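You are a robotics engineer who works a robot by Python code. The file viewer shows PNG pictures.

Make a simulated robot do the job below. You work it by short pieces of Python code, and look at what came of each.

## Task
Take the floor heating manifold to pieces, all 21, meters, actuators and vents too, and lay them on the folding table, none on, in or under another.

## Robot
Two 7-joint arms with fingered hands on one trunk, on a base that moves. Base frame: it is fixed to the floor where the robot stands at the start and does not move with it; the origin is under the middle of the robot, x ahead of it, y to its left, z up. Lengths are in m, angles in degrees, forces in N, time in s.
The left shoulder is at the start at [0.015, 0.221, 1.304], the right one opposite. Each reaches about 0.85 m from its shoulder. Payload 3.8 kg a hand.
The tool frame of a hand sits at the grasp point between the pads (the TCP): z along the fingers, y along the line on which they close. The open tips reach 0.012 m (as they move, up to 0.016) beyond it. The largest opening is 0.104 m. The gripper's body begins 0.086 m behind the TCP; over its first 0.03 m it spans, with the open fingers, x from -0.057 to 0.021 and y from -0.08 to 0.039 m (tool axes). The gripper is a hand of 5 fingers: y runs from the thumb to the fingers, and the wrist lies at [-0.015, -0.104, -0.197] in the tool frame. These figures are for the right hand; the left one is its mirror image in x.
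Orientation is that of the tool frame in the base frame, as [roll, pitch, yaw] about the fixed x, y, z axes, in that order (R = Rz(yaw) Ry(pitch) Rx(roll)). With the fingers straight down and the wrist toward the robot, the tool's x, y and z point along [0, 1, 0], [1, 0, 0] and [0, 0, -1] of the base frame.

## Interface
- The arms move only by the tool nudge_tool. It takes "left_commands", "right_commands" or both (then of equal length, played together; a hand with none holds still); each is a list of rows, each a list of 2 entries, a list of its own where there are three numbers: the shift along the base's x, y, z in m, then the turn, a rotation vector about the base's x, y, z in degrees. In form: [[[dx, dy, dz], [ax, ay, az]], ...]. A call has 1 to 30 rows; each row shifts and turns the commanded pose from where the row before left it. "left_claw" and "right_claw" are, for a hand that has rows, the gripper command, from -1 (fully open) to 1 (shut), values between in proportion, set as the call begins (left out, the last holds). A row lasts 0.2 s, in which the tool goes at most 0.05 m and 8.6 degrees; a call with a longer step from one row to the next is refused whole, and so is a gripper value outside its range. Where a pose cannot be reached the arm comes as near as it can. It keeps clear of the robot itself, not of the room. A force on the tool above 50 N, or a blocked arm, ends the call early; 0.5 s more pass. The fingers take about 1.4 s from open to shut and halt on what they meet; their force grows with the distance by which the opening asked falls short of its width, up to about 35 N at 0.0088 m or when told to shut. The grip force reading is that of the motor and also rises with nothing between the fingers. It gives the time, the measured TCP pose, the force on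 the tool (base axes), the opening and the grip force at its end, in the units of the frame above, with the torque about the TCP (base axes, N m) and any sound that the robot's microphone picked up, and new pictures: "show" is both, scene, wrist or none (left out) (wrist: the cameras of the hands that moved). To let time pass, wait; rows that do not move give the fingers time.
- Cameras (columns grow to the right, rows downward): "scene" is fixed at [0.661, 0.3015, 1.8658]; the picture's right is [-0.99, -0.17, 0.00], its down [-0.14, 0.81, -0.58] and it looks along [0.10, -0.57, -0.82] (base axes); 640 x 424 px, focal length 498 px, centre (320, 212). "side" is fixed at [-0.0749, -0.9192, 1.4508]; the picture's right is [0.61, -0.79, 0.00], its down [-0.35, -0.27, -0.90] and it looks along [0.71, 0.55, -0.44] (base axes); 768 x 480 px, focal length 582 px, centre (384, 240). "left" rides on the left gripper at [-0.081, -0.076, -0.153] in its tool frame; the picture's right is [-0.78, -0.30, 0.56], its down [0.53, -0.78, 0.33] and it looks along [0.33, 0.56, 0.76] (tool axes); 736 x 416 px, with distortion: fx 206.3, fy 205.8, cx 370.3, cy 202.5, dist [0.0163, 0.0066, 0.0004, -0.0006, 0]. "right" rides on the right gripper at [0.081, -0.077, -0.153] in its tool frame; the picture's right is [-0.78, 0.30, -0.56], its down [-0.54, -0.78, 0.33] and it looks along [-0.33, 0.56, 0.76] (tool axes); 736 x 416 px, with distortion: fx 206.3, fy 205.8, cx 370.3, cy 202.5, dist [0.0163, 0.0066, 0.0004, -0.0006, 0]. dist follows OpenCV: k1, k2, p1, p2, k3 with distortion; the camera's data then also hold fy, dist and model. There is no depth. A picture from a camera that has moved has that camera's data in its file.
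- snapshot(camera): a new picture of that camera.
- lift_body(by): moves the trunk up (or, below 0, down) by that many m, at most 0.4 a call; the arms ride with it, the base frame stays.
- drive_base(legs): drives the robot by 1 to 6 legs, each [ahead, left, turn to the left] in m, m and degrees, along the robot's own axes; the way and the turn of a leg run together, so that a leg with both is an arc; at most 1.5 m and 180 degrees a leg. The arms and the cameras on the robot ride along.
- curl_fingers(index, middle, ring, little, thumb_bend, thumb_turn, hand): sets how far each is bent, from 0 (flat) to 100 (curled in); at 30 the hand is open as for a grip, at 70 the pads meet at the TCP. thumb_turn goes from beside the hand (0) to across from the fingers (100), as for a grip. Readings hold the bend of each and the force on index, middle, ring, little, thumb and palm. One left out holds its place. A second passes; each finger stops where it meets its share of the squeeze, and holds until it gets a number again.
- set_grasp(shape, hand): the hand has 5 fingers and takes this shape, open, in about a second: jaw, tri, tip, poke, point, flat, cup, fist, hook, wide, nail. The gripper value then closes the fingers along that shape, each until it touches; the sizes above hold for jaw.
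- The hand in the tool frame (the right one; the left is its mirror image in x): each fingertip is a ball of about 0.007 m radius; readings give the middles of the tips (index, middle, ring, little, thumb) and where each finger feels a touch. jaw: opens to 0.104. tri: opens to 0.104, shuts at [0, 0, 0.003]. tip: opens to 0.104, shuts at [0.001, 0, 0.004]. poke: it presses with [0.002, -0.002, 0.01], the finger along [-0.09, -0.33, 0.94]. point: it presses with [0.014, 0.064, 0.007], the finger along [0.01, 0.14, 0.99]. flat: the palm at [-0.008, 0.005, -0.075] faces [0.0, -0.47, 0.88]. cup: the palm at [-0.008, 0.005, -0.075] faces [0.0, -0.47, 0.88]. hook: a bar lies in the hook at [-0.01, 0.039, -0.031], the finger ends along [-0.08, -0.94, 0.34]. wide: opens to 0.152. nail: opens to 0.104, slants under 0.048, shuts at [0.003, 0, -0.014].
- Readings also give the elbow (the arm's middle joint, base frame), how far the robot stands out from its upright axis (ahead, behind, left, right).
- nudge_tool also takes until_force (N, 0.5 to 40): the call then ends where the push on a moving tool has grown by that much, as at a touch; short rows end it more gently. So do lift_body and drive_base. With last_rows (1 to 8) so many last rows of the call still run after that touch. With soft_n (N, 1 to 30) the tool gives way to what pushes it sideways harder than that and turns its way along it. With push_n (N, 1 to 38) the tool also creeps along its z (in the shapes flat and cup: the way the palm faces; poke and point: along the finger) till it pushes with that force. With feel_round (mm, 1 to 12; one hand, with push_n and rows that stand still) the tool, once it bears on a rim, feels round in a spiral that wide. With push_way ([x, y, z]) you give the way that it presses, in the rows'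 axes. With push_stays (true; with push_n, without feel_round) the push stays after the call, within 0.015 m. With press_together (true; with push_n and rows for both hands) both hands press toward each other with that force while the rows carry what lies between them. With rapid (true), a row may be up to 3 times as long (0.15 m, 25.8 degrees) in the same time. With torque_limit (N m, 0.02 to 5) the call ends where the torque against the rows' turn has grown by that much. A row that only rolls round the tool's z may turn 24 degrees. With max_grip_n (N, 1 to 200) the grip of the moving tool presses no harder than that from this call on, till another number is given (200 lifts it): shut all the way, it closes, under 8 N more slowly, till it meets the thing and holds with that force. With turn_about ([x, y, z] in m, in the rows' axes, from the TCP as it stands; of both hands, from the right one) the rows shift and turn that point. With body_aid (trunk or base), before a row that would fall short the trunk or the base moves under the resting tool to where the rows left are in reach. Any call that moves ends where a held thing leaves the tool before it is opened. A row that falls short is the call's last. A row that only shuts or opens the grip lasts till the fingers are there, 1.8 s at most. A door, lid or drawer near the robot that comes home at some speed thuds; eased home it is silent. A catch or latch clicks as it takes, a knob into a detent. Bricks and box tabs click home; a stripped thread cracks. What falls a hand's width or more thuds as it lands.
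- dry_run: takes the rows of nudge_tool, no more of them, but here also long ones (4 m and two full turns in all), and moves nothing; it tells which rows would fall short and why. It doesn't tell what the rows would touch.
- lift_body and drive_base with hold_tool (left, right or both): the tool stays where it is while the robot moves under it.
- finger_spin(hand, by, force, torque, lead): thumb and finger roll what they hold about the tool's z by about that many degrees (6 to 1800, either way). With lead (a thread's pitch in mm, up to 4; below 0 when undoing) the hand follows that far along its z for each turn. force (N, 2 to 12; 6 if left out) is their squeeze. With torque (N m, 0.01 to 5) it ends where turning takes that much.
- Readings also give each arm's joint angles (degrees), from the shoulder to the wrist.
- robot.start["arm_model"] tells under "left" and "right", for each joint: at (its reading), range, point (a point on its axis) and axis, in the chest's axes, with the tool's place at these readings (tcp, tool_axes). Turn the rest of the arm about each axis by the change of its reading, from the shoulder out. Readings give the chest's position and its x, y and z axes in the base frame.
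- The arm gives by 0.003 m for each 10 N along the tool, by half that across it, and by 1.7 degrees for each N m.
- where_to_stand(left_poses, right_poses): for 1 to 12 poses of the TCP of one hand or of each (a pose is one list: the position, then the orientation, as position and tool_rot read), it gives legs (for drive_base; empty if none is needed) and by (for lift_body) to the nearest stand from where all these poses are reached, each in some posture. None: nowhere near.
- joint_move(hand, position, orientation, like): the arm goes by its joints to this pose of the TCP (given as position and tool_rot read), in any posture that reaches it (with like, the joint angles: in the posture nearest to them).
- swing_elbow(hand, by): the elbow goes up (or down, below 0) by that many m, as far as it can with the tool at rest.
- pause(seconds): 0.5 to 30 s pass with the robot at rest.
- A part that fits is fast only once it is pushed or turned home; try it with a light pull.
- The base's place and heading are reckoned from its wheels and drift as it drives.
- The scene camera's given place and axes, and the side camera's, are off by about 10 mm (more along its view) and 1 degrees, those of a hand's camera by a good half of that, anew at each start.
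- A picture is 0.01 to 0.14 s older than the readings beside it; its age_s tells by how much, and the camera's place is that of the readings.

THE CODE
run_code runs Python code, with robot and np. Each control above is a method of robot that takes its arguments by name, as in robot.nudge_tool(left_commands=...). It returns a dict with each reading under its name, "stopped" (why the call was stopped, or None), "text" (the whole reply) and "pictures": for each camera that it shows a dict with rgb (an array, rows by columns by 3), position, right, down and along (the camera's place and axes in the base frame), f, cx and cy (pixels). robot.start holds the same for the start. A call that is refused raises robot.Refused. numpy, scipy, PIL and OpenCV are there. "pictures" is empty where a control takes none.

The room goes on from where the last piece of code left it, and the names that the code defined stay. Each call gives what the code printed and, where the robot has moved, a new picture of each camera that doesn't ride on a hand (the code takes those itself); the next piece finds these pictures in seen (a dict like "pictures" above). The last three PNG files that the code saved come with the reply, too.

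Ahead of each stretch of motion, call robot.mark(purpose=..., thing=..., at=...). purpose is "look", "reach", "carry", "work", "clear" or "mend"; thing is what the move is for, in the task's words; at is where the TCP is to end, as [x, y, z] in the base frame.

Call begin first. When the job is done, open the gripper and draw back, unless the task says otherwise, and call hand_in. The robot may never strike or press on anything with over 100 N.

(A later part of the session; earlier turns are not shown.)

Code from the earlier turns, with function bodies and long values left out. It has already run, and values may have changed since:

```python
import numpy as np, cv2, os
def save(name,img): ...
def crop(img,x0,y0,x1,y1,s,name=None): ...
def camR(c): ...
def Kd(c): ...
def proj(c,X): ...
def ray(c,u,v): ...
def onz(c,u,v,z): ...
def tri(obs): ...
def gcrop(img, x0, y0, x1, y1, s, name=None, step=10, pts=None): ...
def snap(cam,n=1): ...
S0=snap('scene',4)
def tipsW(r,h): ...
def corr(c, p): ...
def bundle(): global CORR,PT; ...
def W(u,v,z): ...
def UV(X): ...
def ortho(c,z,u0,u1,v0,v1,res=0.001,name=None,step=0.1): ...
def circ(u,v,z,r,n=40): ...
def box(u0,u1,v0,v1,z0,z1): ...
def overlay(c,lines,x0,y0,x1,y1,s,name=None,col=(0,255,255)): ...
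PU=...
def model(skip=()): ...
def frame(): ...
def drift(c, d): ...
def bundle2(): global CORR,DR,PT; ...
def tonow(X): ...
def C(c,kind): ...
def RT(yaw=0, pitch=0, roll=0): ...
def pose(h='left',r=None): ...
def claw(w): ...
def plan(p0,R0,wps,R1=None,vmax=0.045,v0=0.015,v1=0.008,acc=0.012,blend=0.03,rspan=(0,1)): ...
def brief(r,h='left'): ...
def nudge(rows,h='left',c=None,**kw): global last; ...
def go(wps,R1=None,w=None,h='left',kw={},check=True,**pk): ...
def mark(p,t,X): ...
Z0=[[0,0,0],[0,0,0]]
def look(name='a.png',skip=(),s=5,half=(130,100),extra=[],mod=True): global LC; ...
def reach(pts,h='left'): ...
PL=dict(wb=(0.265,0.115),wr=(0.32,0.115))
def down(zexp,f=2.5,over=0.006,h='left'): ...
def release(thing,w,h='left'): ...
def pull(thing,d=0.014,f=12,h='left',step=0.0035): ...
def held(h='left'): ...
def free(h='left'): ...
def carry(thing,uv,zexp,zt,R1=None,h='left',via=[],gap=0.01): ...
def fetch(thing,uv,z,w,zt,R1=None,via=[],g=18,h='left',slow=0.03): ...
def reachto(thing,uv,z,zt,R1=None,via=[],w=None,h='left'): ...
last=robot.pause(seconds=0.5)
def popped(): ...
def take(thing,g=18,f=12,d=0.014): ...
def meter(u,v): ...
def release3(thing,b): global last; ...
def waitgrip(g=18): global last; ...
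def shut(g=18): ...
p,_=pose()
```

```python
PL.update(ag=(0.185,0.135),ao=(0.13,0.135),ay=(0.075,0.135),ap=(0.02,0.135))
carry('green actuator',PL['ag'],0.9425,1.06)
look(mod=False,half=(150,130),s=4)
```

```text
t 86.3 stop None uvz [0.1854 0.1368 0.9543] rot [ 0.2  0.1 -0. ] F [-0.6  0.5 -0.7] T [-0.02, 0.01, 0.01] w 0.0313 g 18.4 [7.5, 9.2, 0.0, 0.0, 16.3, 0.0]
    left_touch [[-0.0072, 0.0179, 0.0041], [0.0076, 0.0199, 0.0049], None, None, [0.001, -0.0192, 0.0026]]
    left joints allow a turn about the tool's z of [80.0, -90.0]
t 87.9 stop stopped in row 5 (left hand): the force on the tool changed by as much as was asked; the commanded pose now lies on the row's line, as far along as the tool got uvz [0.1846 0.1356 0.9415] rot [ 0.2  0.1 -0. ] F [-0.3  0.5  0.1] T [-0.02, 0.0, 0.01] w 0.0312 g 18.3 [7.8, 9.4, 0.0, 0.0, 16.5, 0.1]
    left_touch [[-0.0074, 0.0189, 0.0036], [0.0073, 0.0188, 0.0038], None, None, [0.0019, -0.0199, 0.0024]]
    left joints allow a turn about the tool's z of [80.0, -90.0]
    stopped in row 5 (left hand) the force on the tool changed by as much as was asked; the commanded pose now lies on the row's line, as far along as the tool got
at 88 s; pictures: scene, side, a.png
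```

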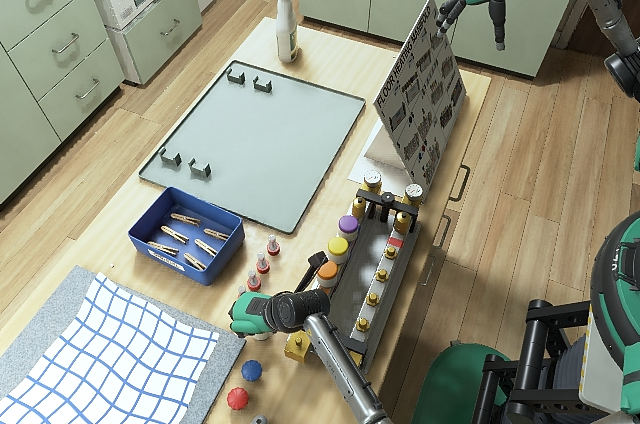

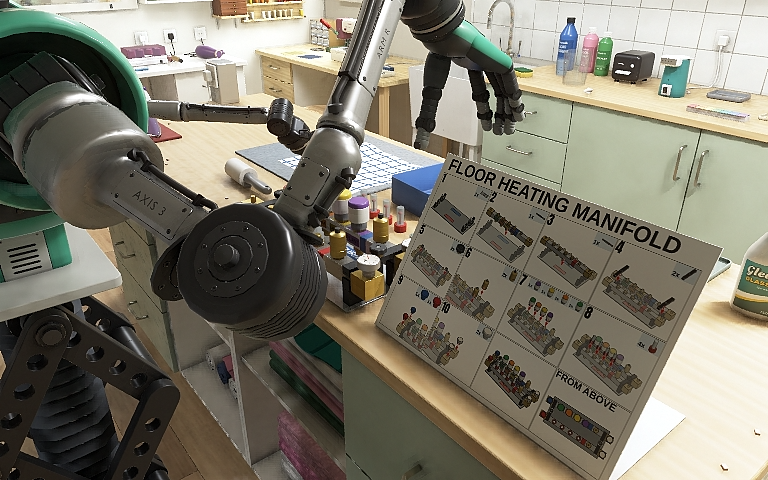

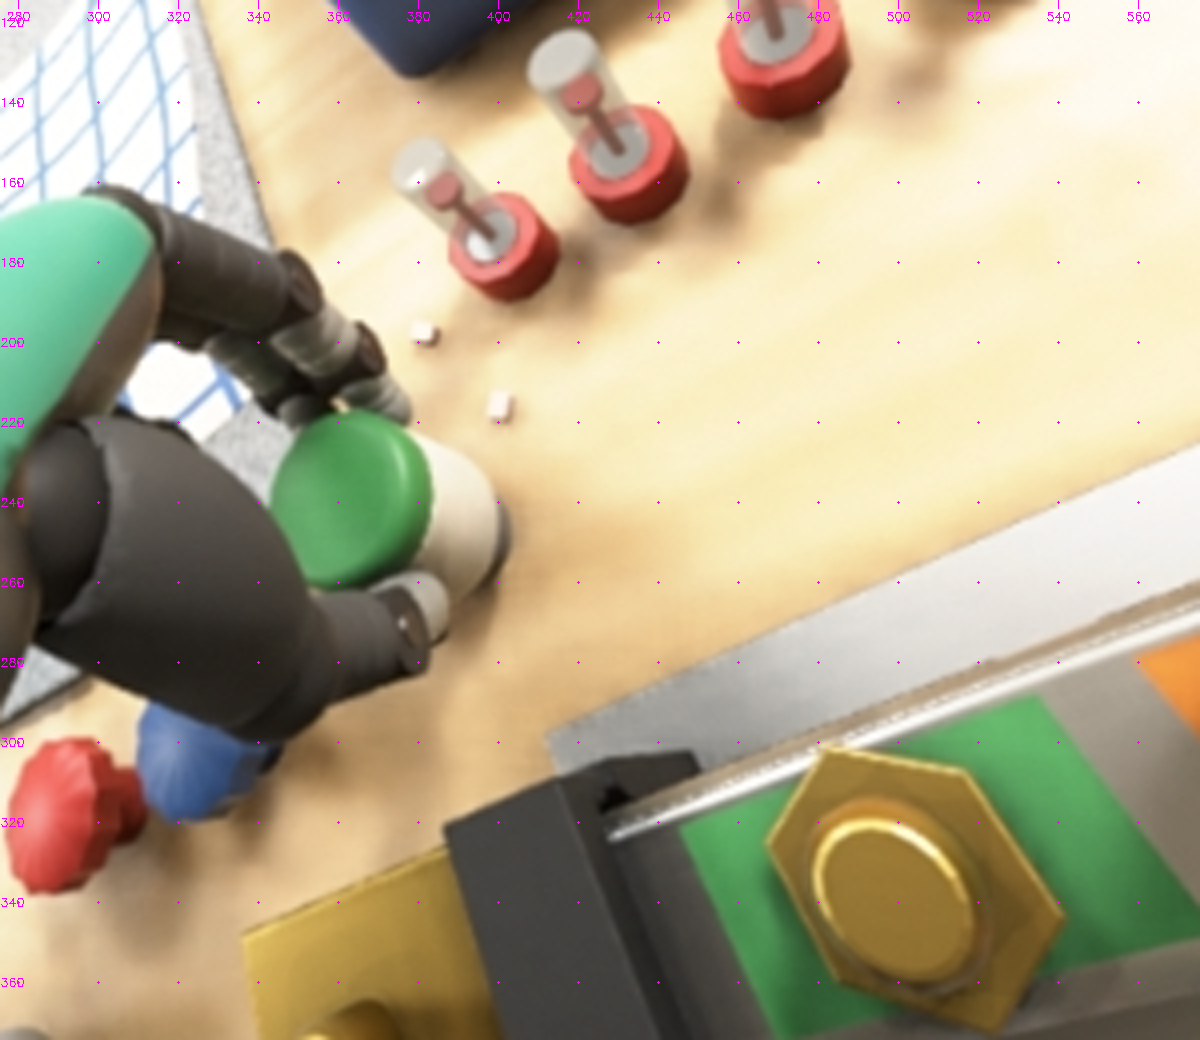

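```python
release('green actuator',0.054)
LC=C(snap('left',2),'left'); p,Rr=pose()
def toolpt(u,v,x):
    r=Rr.inv().apply(ray(LC,u,v)); o=Rr.inv().apply(LC['position']-p); return o+r*(x-o[0])/r[0]
gcrop(LC['rgb'],280,150,420,310,7,'b.png')
pts=[]
for y in(0.03,0.04,0.05,0.06,-0.04,-0.05,-0.06):
    pts.append([p+Rr.apply([-0.009 if y>0 else 0,y,z]) for z in np.linspace(-0.06,0.01,8)])
for z in(0,-0.02,-0.04): pts.append([p+Rr.apply([-0.009,y,z]) for y in np.linspace(0.03,0.06,8)])
overlay(LC,pts,280,150,420,310,7,'b.png')
print(last['left_fingertips'])
reachto('orange actuator',PU['ao'],1.015,1.068)
ok=take('orange actuator'); print(ok)
```

```text
t 89.5 stop None uvz [0.1845 0.1352 0.9416] rot [ 0.2  0.1 -0. ] F [-0.5 -0.1  0.1] T [0.0, -0.01, 0.04] w 0.0541 g 0.1 [0.0, 0.1, 0.0, 0.0, 0.1, 0.0]
    left_mean force [0.06, 0.1, 0.14]
    right_mean force [0.33, -0.04, 0.0]
    left joints allow a turn about the tool's z of [80.0, -90.0]
[[-0.0079, 0.0344, 0.0039], [0.0083, 0.0333, 0.0044], [0.0246, -0.0067, -0.0561], [0.0359, -0.0082, -0.0625], [-0.0004, -0.0353, 0.0029]]
t 92.1 stop None uvz [0.065  0.0463 1.0165] rot [-0.3 -0.2  0.2] F [0.1 0.3 0. ] T [0.03, -0.04, -0.04] w 0.0541 g 0.1 [0.0, 0.0, 0.0, 0.1, 0.0, 0.0]
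    left joints allow a turn about the tool's z of [150.0, -130.0]
t 93.4 stop None uvz [0.0655 0.0461 1.0161] rot [-0.2 -0.1  0.2] F [ 0.2 -1.1  0.4] T [0.01, -0.03, 0.0] w 0.0346 g 17.8 [5.4, 5.9, 0.1, 0.0, 11.4, 0.0]
    left_mean force [0.01, -0.05, 0.43]
    left_touch [[-0.0061, 0.0192, 0.0034], [0.0056, 0.0199, 0.0022], None, None, [0.0003, -0.0196, 0.0029]]
    right_mean force [0.41, -0.08, 0.14]
    left joints allow a turn about the tool's z of [150.0, -130.0]
t 94.7 stop None uvz [0.0659 0.0465 1.0289] rot [-0.2  0.   0.2] F [-0.2 -0.1 -1.2] T [0.04, 0.01, -0.02] w 0.0313 g 18.0 [7.8, 7.5, 0.1, 0.0, 15.8, 0.0]
    left_touch [[-0.0067, 0.0188, 0.0047], [0.0064, 0.018, 0.0043], None, None, [-0.001, -0.0193, 0.0034]]
    left joints allow a turn about the tool's z of [150.0, -130.0]
    heard pop
True
at 95 s; pictures: scene, side, b.png
```

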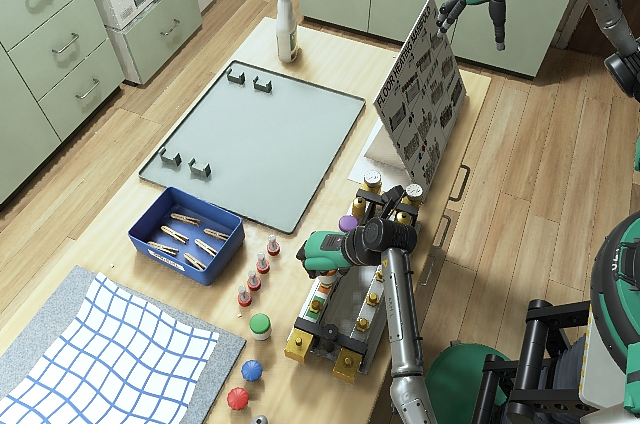

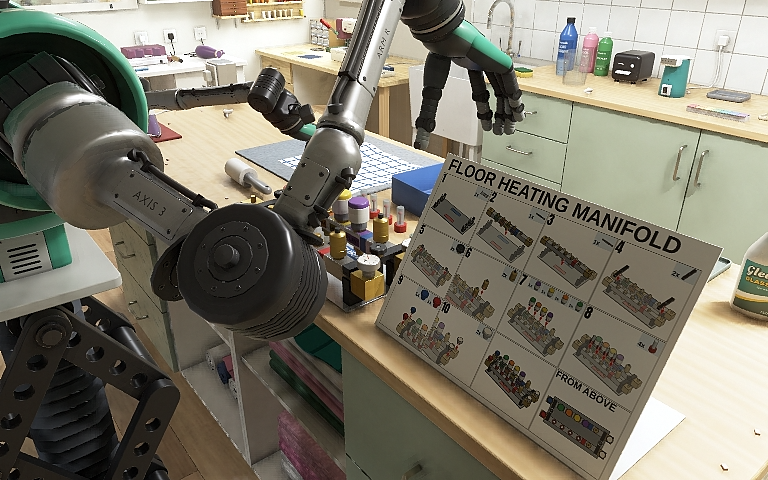

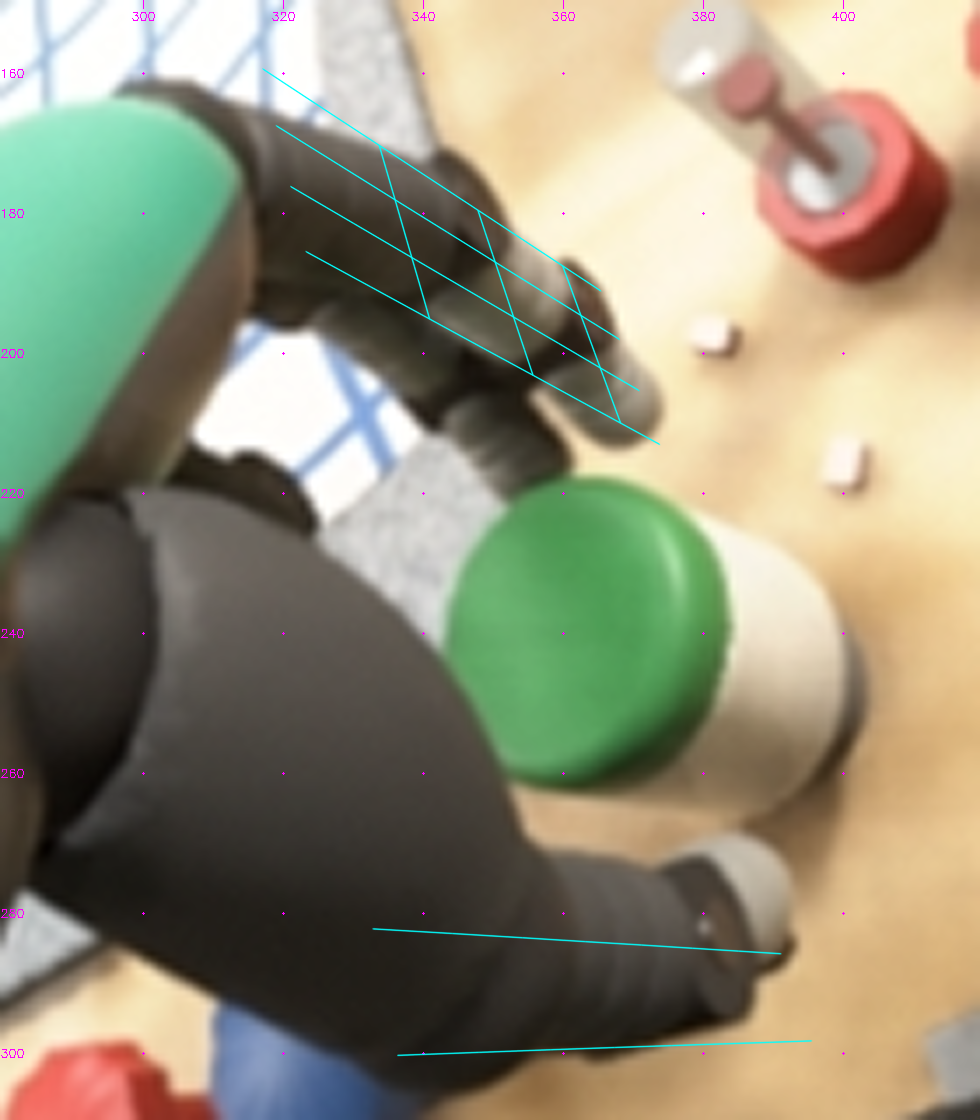

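```python
PL.update(ao=(0.13,0.128),ay=(0.075,0.128),ap=(0.02,0.128))
carry('orange actuator',PL['ao'],0.9435,1.06)
assert last['stopped'] and max(last['left_finger forces'][2:4])<0.6
release('orange actuator',0.051)
look(mod=False,half=(150,130),s=4,name='b.png')
reachto('yellow actuator',PU['ay'],1.015,1.068)
if take('yellow actuator'):
    carry('yellow actuator',PL['ay'],0.9425,1.06)
look(mod=False,half=(150,130),s=4)
```

```text
t 96.7 stop None uvz [0.1298 0.1286 0.9552] rot [-0.2  0.1  0.2] F [ 0.9 -0.8 -1. ] T [0.02, -0.01, -0.02] w 0.0312 g 18.6 [8.2, 9.4, 0.0, 0.0, 15.9, 0.0]
    left_touch [[-0.0064, 0.0191, 0.0041], [0.0058, 0.0179, 0.0044], None, None, [0.0005, -0.019, 0.0037]]
    left joints allow a turn about the tool's z of [90.0, -90.0]
t 98.2 stop stopped in row 5 (left hand): the force on the tool changed by as much as was asked; the commanded pose now lies on the row's line, as far along as the tool got uvz [0.1301 0.1292 0.9426] rot [-0.2  0.   0.2] F [-0.3  1.  -0.6] T [0.0, 0.0, -0.02] w 0.0311 g 17.5 [9.2, 9.2, 0.0, 0.1, 16.6, 0.1]
    left_touch [[-0.0075, 0.0188, 0.0034], [0.0058, 0.0179, 0.0041], None, None, [-0.0003, -0.0206, 0.0037]]
    left joints allow a turn about the tool's z of [90.0, -80.0]
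    stopped in row 5 (left hand) the force on the tool changed by as much as was asked; the commanded pose now lies on the row's line, as far along as the tool got
t 99.9 stop None uvz [0.1301 0.1289 0.9426] rot [-0.2  0.   0.2] F [ 0.3 -0.2 -0.7] T [0.02, 0.02, -0.02] w 0.0503 g 0.1 [0.0, 0.1, 0.1, 0.0, 0.0, 0.0]
    left_mean force [0.05, 0.03, 0.17]
    right_mean force [-0.03, 0.28, -0.08]
    left joints allow a turn about the tool's z of [90.0, -80.0]
t 102.5 stop None uvz [0.0098 0.0471 1.0165] rot [ 0.3 -0.2 -0.3] F [-0.4  0.1 -0.3] T [-0.02, 0.03, 0.01] w 0.0504 g 0.0 [0.0, 0.1, 0.0, 0.0, 0.1, 0.0]
    left joints allow a turn about the tool's z of [140.0, -110.0]
t 104.0 stop None uvz [0.0096 0.0472 1.0166] rot [ 0.2 -0.3 -0.4] F [-0.8  0.3 -0.1] T [-0.01, -0.05, 0.04] w 0.0322 g 12.7 [5.2, 6.3, 0.1, 0.0, 11.5, 0.0]
    left_mean force [0.45, 0.02, -0.07]
    left_touch [[-0.0069, 0.0183, 0.0038], [0.0074, 0.019, 0.0041], None, None, [0.0014, -0.0203, 0.0029]]
    right_mean force [-0.07, 0.11, 0.22]
    left joints allow a turn about the tool's z of [140.0, -110.0]
t 105.4 stop None uvz [0.0079 0.0474 1.0308] rot [ 0.3 -0.2 -0.3] F [-0.3  0.3 -1.2] T [0.0, 0.02, -0.02] w 0.0309 g 18.7 [8.6, 9.6, 0.1, 0.0, 17.6, 0.0]
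    left_touch [[-0.0065, 0.0185, 0.0035], [0.0072, 0.0188, 0.0041], None, None, [0.0009, -0.0199, 0.0033]]
    left joints allow a turn about the tool's z of [140.0, -110.0]
    heard pop
t 107.4 stop None uvz [0.0754 0.1272 0.9515] rot [-0.2  0.   0.1] F [ 0.  -0.7 -0.5] T [0.0, 0.01, 0.0] w 0.0305 g 17.2 [8.1, 9.6, 0.0, 0.0, 16.7, 0.0]
    left_touch [[-0.0064, 0.0179, 0.0039], [0.006, 0.019, 0.0043], None, None, [0.0023, -0.0201, 0.003]]
    left joints allow a turn about the tool's z of [90.0, -80.0]
t 108.8 stop stopped in row 4 (left hand): the force on the tool changed by as much as was asked; the commanded pose now lies on the row's line, as far along as the tool got uvz [0.0766 0.128  0.9434] rot [-0.2  0.   0.1] F [-0.1  0.4 -0.2] T [0.01, -0.01, 0.01] w 0.0308 g 18.2 [8.7, 10.2, 0.0, 0.0, 17.6, 0.1]
    left_touch [[-0.0069, 0.018, 0.0037], [0.0071, 0.0188, 0.0037], None, None, [0.0017, -0.0195, 0.0025]]
    left joints allow a turn about the tool's z of [90.0, -70.0]
    stopped in row 4 (left hand) the force on the tool changed by as much as was asked; the commanded pose now lies on the row's line, as far along as the tool got
at 109 s; pictures: scene, side, b.png, a.png
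```

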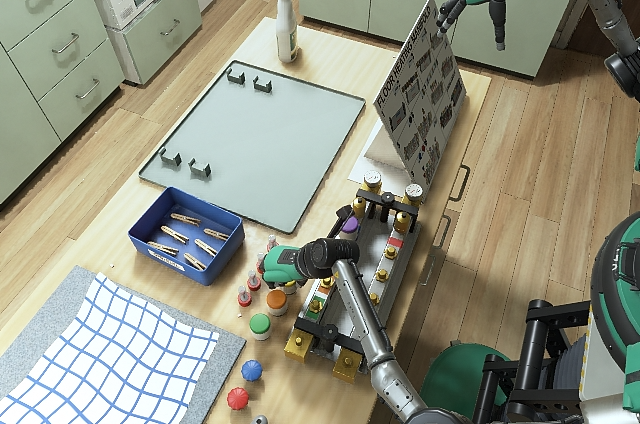

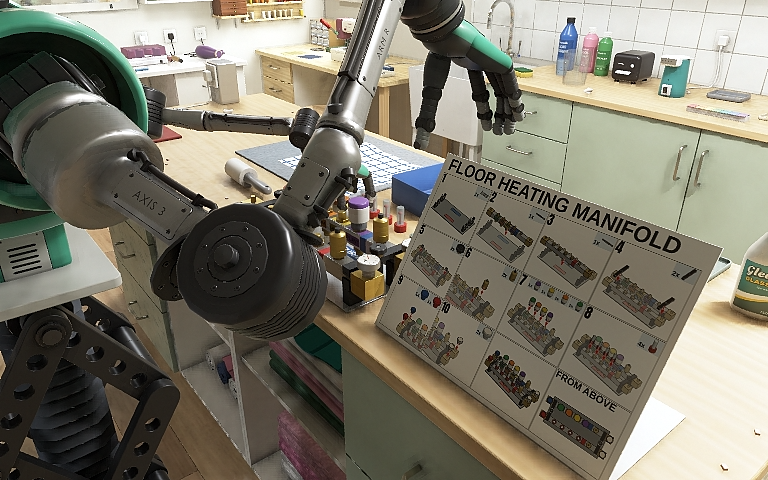

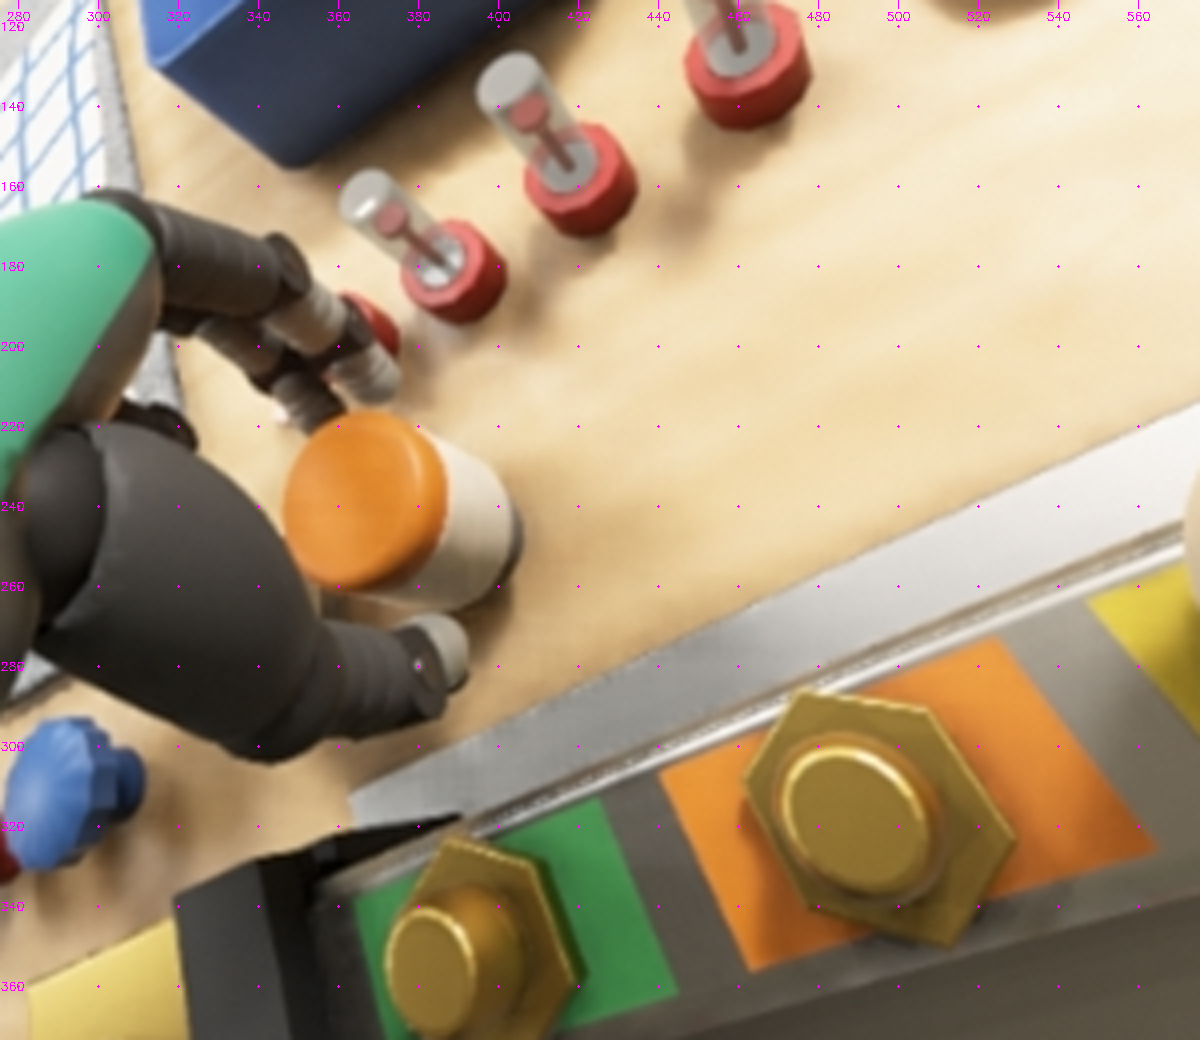

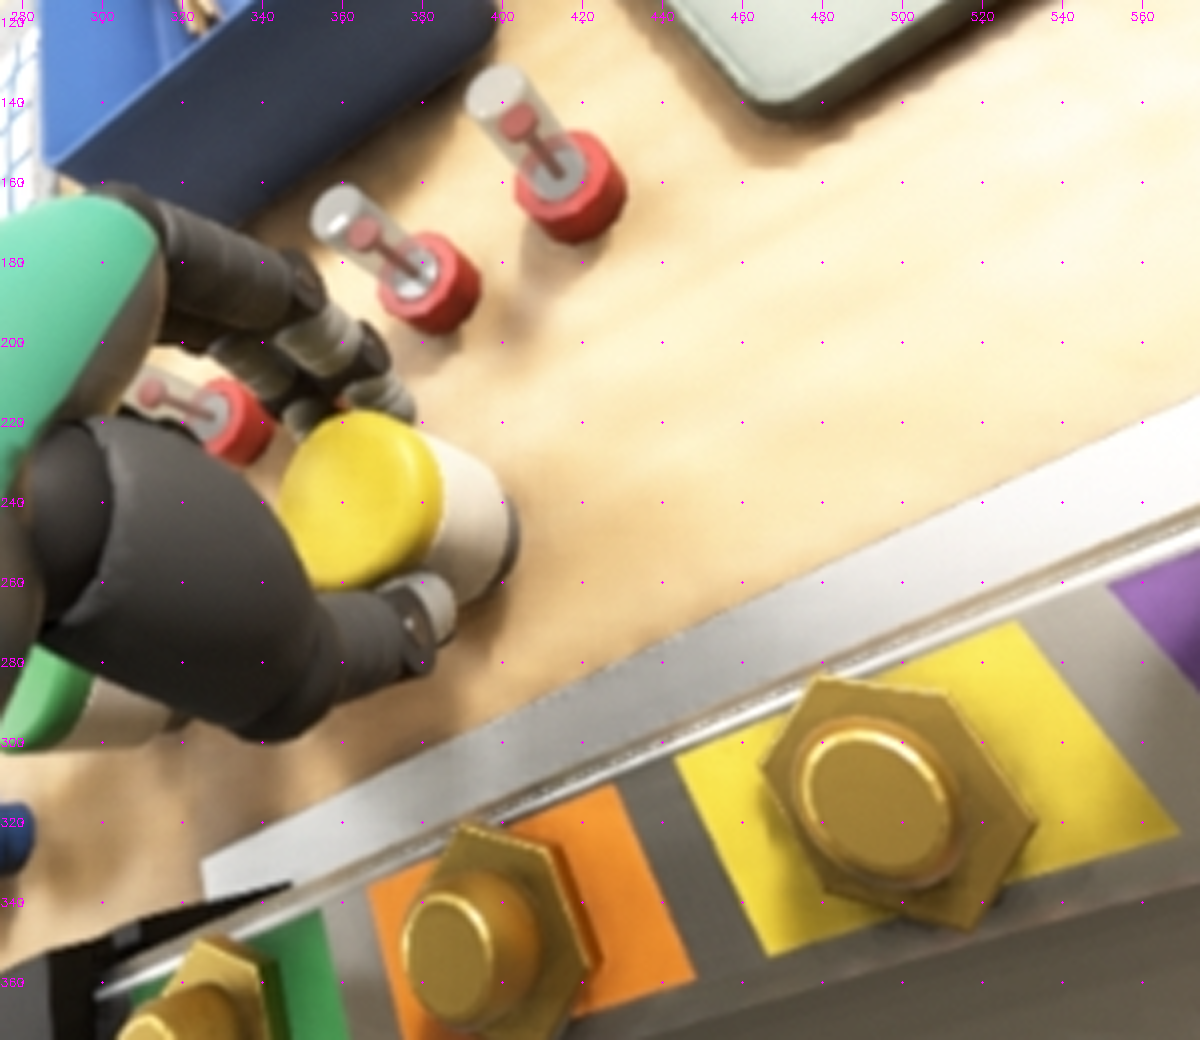

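```python
release('yellow actuator',0.051)
reachto('purple actuator',PU['ap'],1.015,1.068)
if take('purple actuator'):
    carry('purple actuator',PL['ap'],0.9425,1.06)
look(mod=False,half=(150,130),s=4)
```

```text
t 110.5 stop None uvz [0.0767 0.1279 0.9436] rot [-0.2  0.   0.1] F [-0.   0.3  0.5] T [-0.01, 0.01, 0.01] w 0.0506 g 0.0 [0.0, 0.1, 0.0, 0.0, 0.0, 0.0]
    left_mean force [-0.15, -0.04, 0.17]
    right_mean force [-0.14, 0.17, 0.09]
    left joints allow a turn about the tool's z of [90.0, -70.0]
t 113.1 stop None uvz [-0.0482  0.0481  1.017 ] rot [0.1 0.1 0.2] F [ 0.1 -0.5 -0.2] T [-0.02, -0.01, 0.01] w 0.0501 g 0.0 [0.0, 0.0, 0.0, 0.0, 0.0, 0.1]
    left joints allow a turn about the tool's z of [130.0, -80.0]
t 114.8 stop None uvz [-0.0479  0.048   1.0168] rot [0.1 0.1 0.2] F [-0.5 -1.2  0.5] T [-0.01, -0.01, 0.01] w 0.033 g 14.5 [5.8, 5.5, 0.0, 0.1, 12.1, 0.0]
    left_mean force [-0.29, -0.38, 0.09]
    left_touch [[-0.0074, 0.0169, 0.0036], [0.007, 0.0177, 0.0033], None, None, [0.0004, -0.021, 0.0024]]
    right_mean force [-0.09, 0.22, -0.05]
    left joints allow a turn about the tool's z of [130.0, -80.0]
t 116.1 stop None uvz [-0.0458  0.0475  1.0294] rot [ 0.1 -0.   0.2] F [ 0.5  0.4 -0.9] T [0.02, 0.0, 0.0] w 0.0315 g 18.0 [7.7, 7.7, 0.1, 0.0, 15.5, 0.0]
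    left_touch [[-0.0077, 0.0182, 0.0036], [0.0079, 0.0177, 0.0039], None, None, [0.0005, -0.0199, 0.0028]]
    left joints allow a turn about the tool's z of [130.0, -90.0]
    heard pop
t 118.2 stop None uvz [0.0188 0.1272 0.9514] rot [ 0.2  0.1 -0.4] F [-0.9 -0.2 -1.4] T [0.01, 0.03, 0.04] w 0.0315 g 17.7 [7.6, 8.5, 0.0, 0.1, 15.9, 0.0]
    left_touch [[-0.0066, 0.0177, 0.0039], [0.0082, 0.0188, 0.0043], None, None, [0.0012, -0.0198, 0.0032]]
    left joints allow a turn about the tool's z of [80.0, -60.0]
t 119.6 stop stopped in row 4 (left hand): the force on the tool changed by as much as was asked; the commanded pose now lies on the row's line, as far along as the tool got uvz [0.0171 0.1289 0.9434] rot [ 0.2  0.1 -0.3] F [ 0.1 -0.1 -0.4] T [-0.02, -0.01, -0.02] w 0.0315 g 17.9 [7.8, 8.9, 0.1, 0.0, 16.1, 0.0]
    left_touch [[-0.0058, 0.0179, 0.0044], [0.0087, 0.019, 0.0043], None, None, [0.0022, -0.0212, 0.0028]]
    left joints allow a turn about the tool's z of [80.0, -60.0]
    stopped in row 4 (left hand) the force on the tool changed by as much as was asked; the commanded pose now lies on the row's line, as far along as the tool got
at 120 s; pictures: scene, side, a.png
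```

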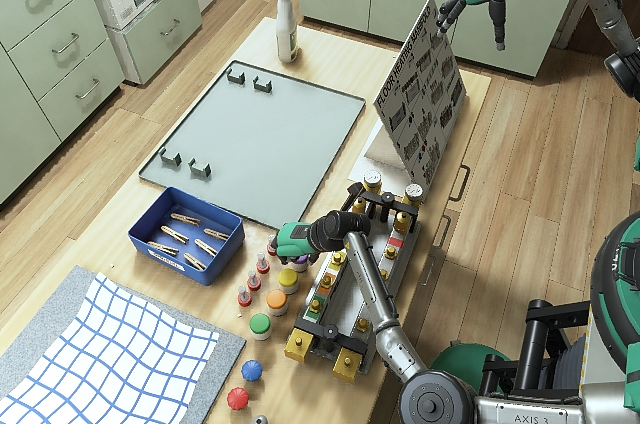

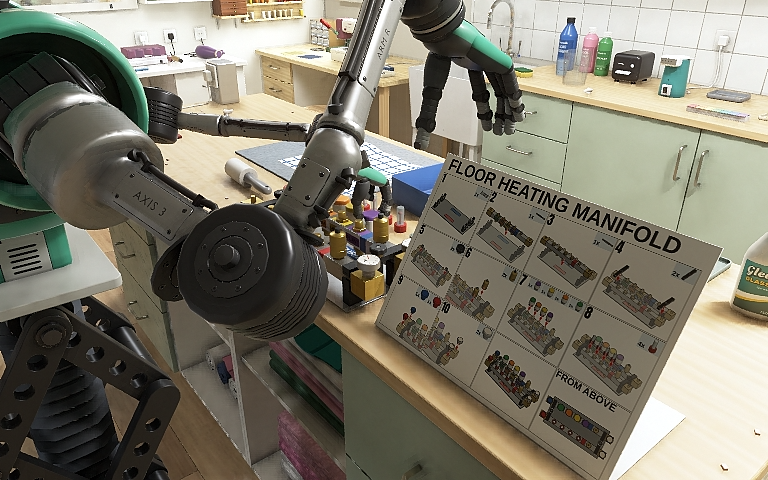

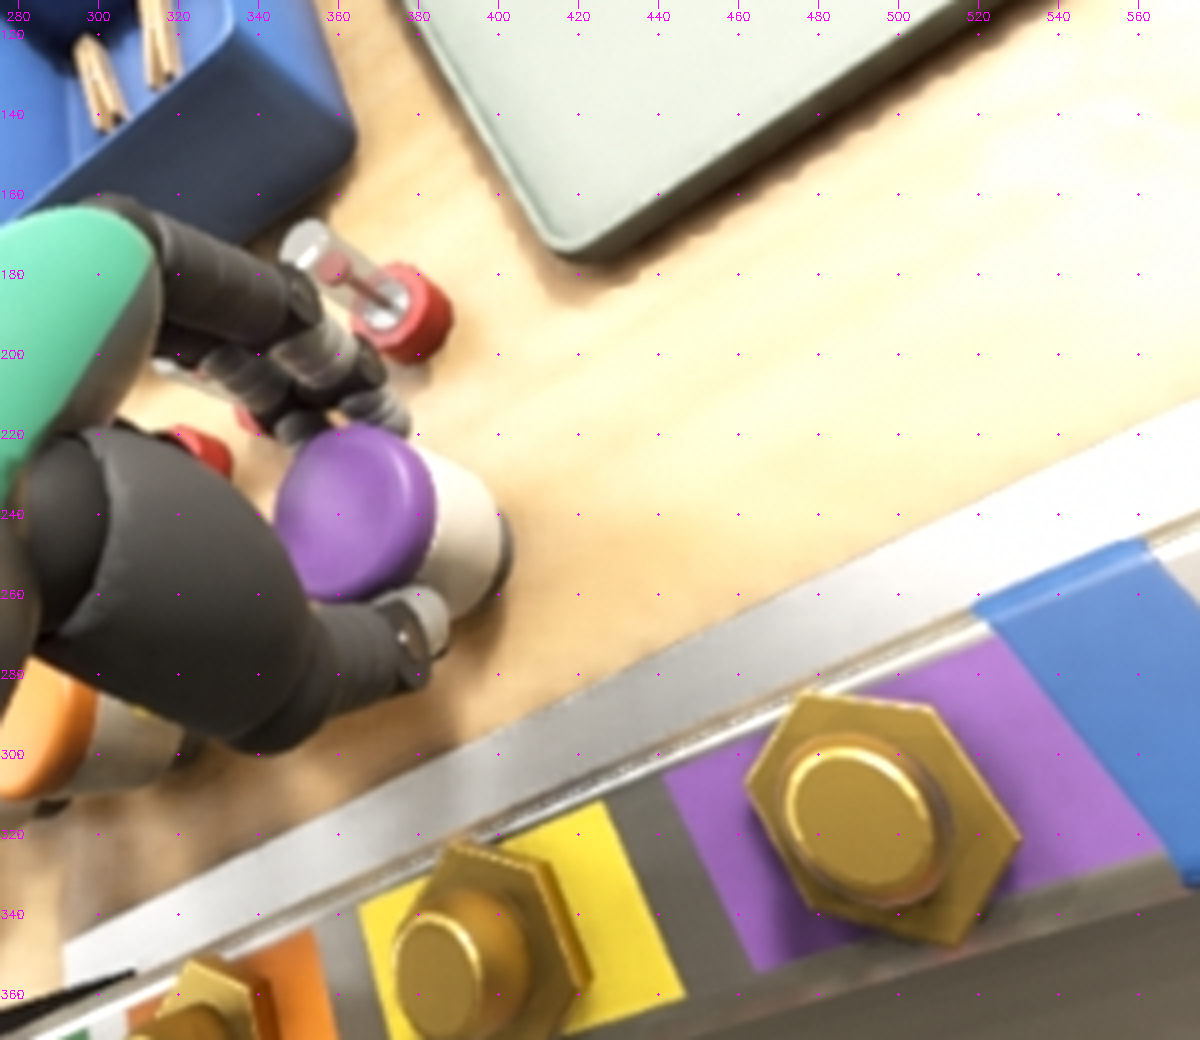

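```python
release('purple actuator',0.051)
reachto('air vent',PU['vr'],1.005,1.062)
look(skip=('wb','wr','m1','m2','m3','m4','ag','ao','ay','ap'),half=(150,130),s=4,name='b.png')
ok=take('air vent'); print(ok)
look(mod=False,half=(150,130),s=4)
```

```text
t 121.3 stop None uvz [0.0195 0.128  0.9433] rot [ 0.2  0.1 -0.3] F [ 0.1 -0.3 -0.1] T [0.04, 0.0, -0.01] w 0.0503 g 0.0 [0.1, 0.1, 0.0, 0.0, 0.0, 0.0]
    left_mean force [-0.05, -0.13, 0.03]
    right_mean force [0.03, 0.06, 0.2]
    left joints allow a turn about the tool's z of [80.0, -60.0]
t 123.9 stop None uvz [-0.1129  0.0459  1.004 ] rot [-0.1  0.   0.1] F [-0.7 -0.   0. ] T [0.0, 0.0, -0.03] w 0.0503 g 0.1 [0.0, 0.1, 0.0, 0.1, 0.0, 0.0]
    left joints allow a turn about the tool's z of [110.0, -50.0]
t 125.8 stop None uvz [-0.1128  0.0461  1.0041] rot [-0.1 -0.1  0.1] F [ 0.2 -1.3  0. ] T [-0.01, 0.03, -0.02] w 0.0199 g 17.5 [8.0, 7.9, 0.0, 0.0, 16.5, 0.0]
    left_mean force [0.26, 0.03, 0.38]
    left_touch [[-0.007, 0.0118, 0.0035], [0.0077, 0.0122, 0.0045], None, None, [0.0007, -0.0144, 0.003]]
    right_mean force [-0.1, -0.07, -0.03]
    left joints allow a turn about the tool's z of [110.0, -50.0]
t 127.1 stop stopped in row 4 (left hand): the force on the tool changed by as much as was asked; the commanded pose now lies on the row's line, as far along as the tool got uvz [-0.1148  0.0458  1.0044] rot [-0.1 -0.1  0.1] F [-0.1 -2.3 -1.7] T [-0.03, -0.01, 0.06] w 0.0187 g 17.6 [7.6, 8.5, 0.0, 0.1, 17.0, 0.0]
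    left_touch [[-0.0068, 0.0118, 0.004], [0.0072, 0.0134, 0.0047], None, None, [0.0, -0.0139, 0.0035]]
    left joints allow a turn about the tool's z of [110.0, -50.0]
    stopped in row 4 (left hand) the force on the tool changed by as much as was asked; the commanded pose now lies on the row's line, as far along as the tool got
False
at 127 s; pictures: scene, side, b.png, a.png
```

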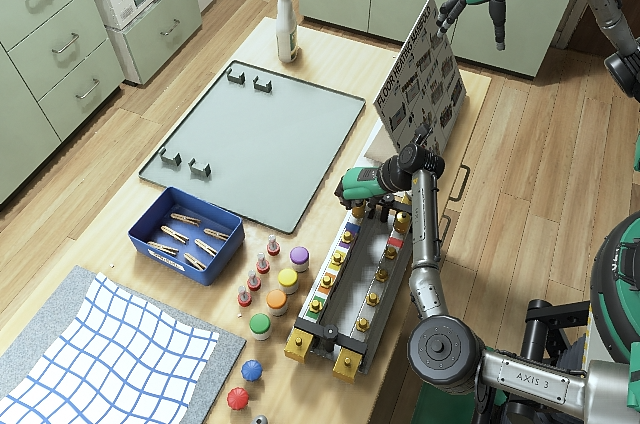

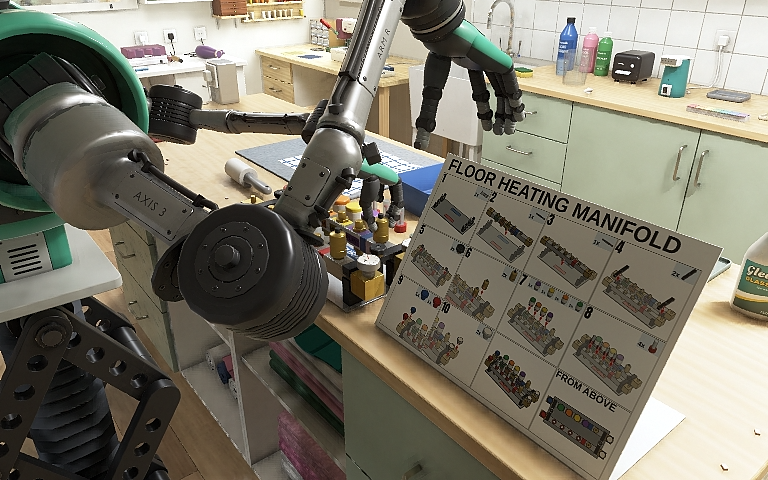

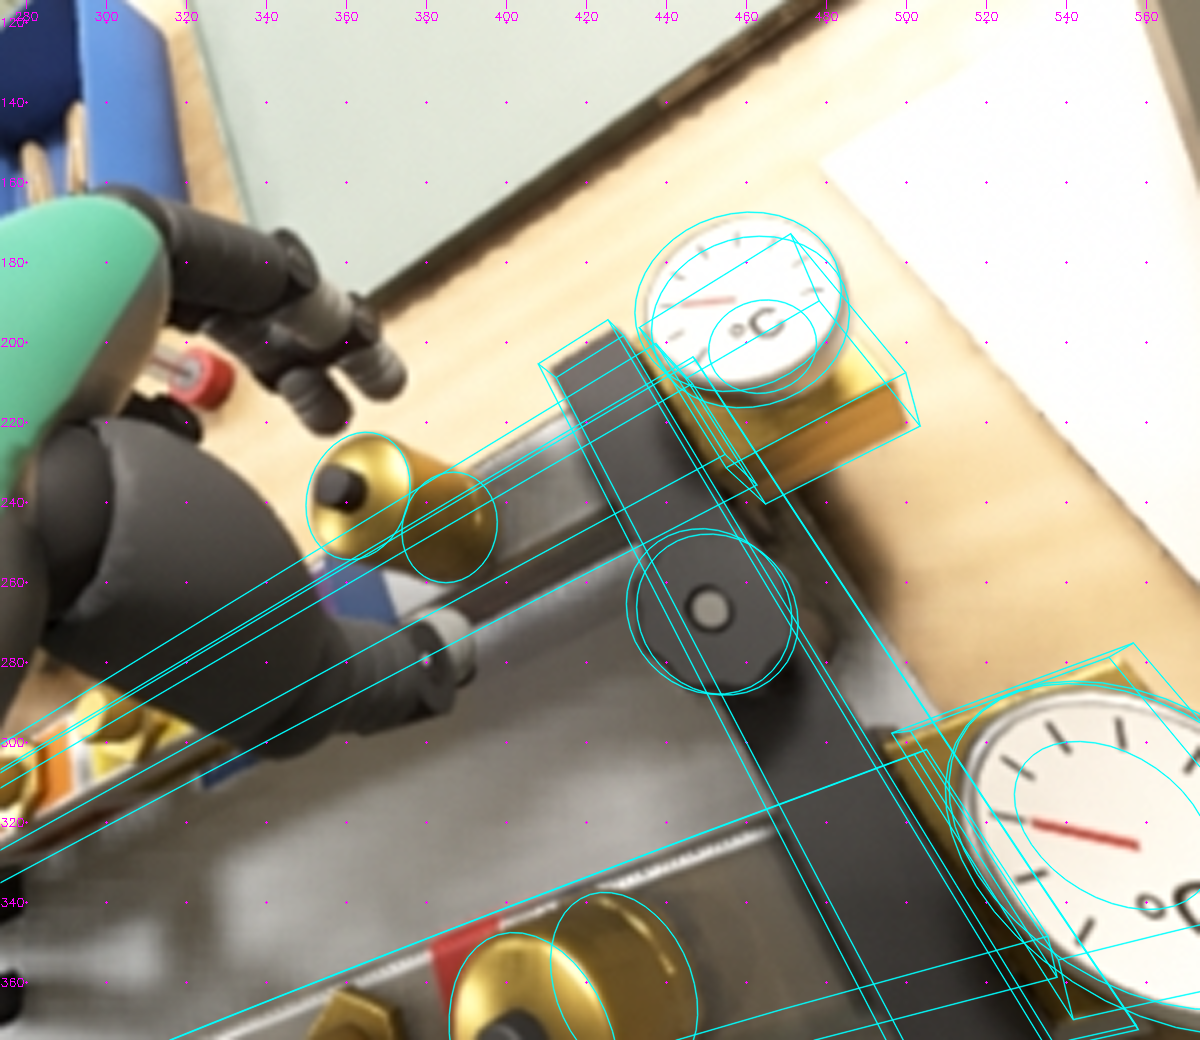

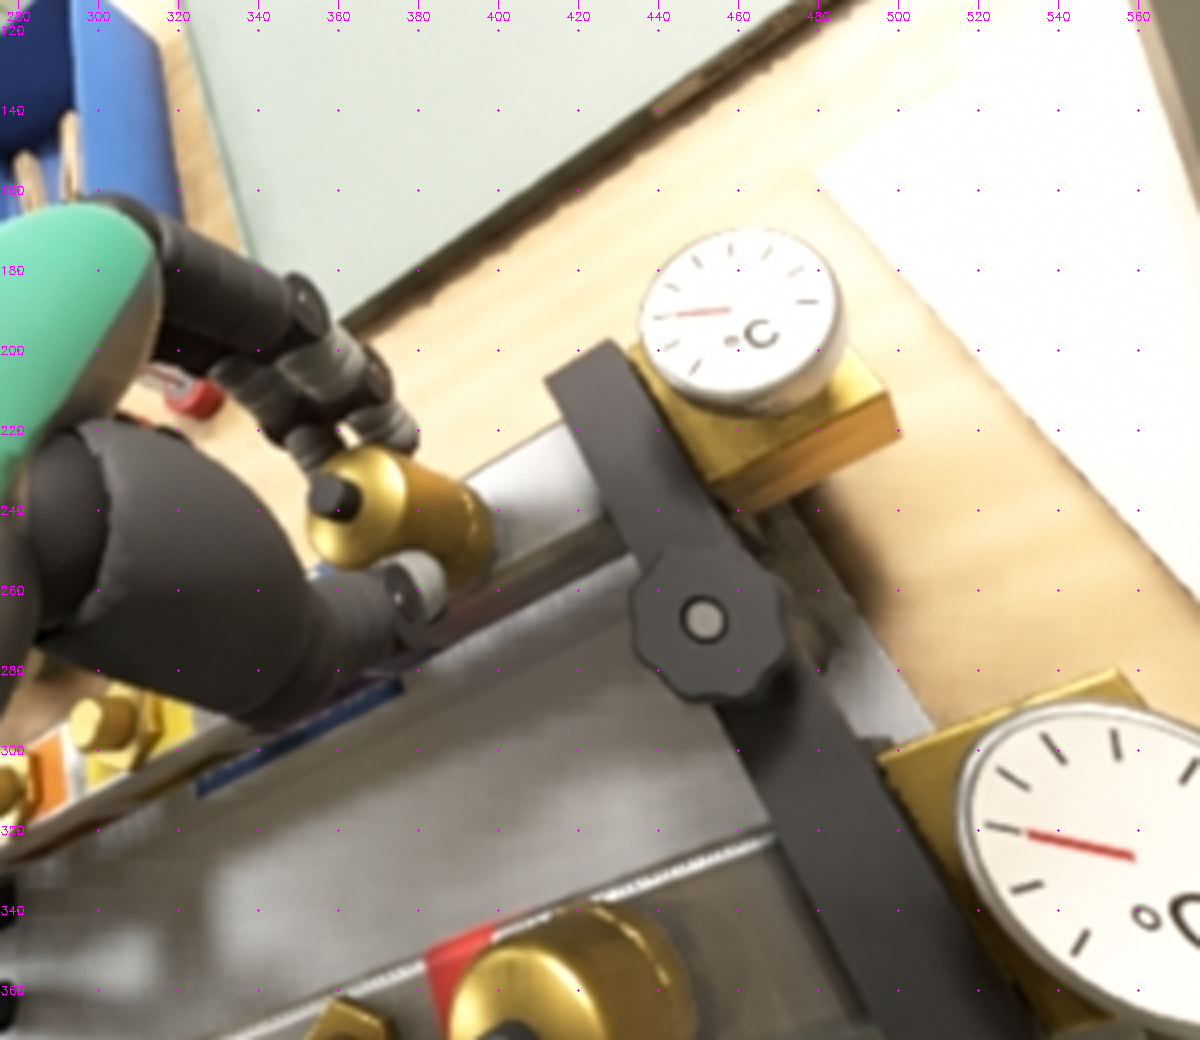

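```python
S=snap('scene',3)
def shiftof(A,B,x0,y0,x1,y1):
    g=lambda I:cv2.cvtColor(I,cv2.COLOR_RGB2GRAY).astype(np.float32)
    r=cv2.matchTemplate(g(B)[y0-6:y1+6,x0-6:x1+6],g(A)[y0:y1,x0:x1],cv2.TM_CCOEFF_NORMED); j,i=np.unravel_index(r.argmax(),r.shape)
    f=lambda a,b,c:(a-c)/(2*(a-2*b+c))
    if min(i,j)==0 or max(i,j)==12: return i-6,j-6,r.max()
    return round(float(i-6+f(*r[j,i-1:i+2])),2),round(float(j-6+f(*r[j-1:j+2,i])),2),round(float(r.max()),2)
print(shiftof(S0['rgb'],S['rgb'],320,322,340,352),shiftof(S0['rgb'],S['rgb'],392,205,412,232))
p,_=pose(); mark('work','air vent',p)
nudge([[[0,0,0],[0,0,5]]]*6,torque_limit=0.3)
look(mod=False,half=(150,130),s=4)
```

```text
(-0.08, -0.07, 0.63) (-0.04, 0.0, 0.99)
t 129.5 stop None uvz [-0.1107  0.0459  1.0047] rot [ 0.  -0.1 30.3] F [ 3.4 -3.5 -1.8] T [-0.01, 0.03, -0.04] w 0.0179 g 17.8 [10.8, 7.6, 0.0, 0.0, 15.8, 0.1]
    left_touch [[-0.0074, 0.0131, 0.0039], [0.0068, 0.0097, 0.0044], None, None, [-0.0052, -0.0145, 0.0022]]
    left joints allow a turn about the tool's z of [140.0, -20.0]
at 129 s; pictures: scene, side, a.png
```

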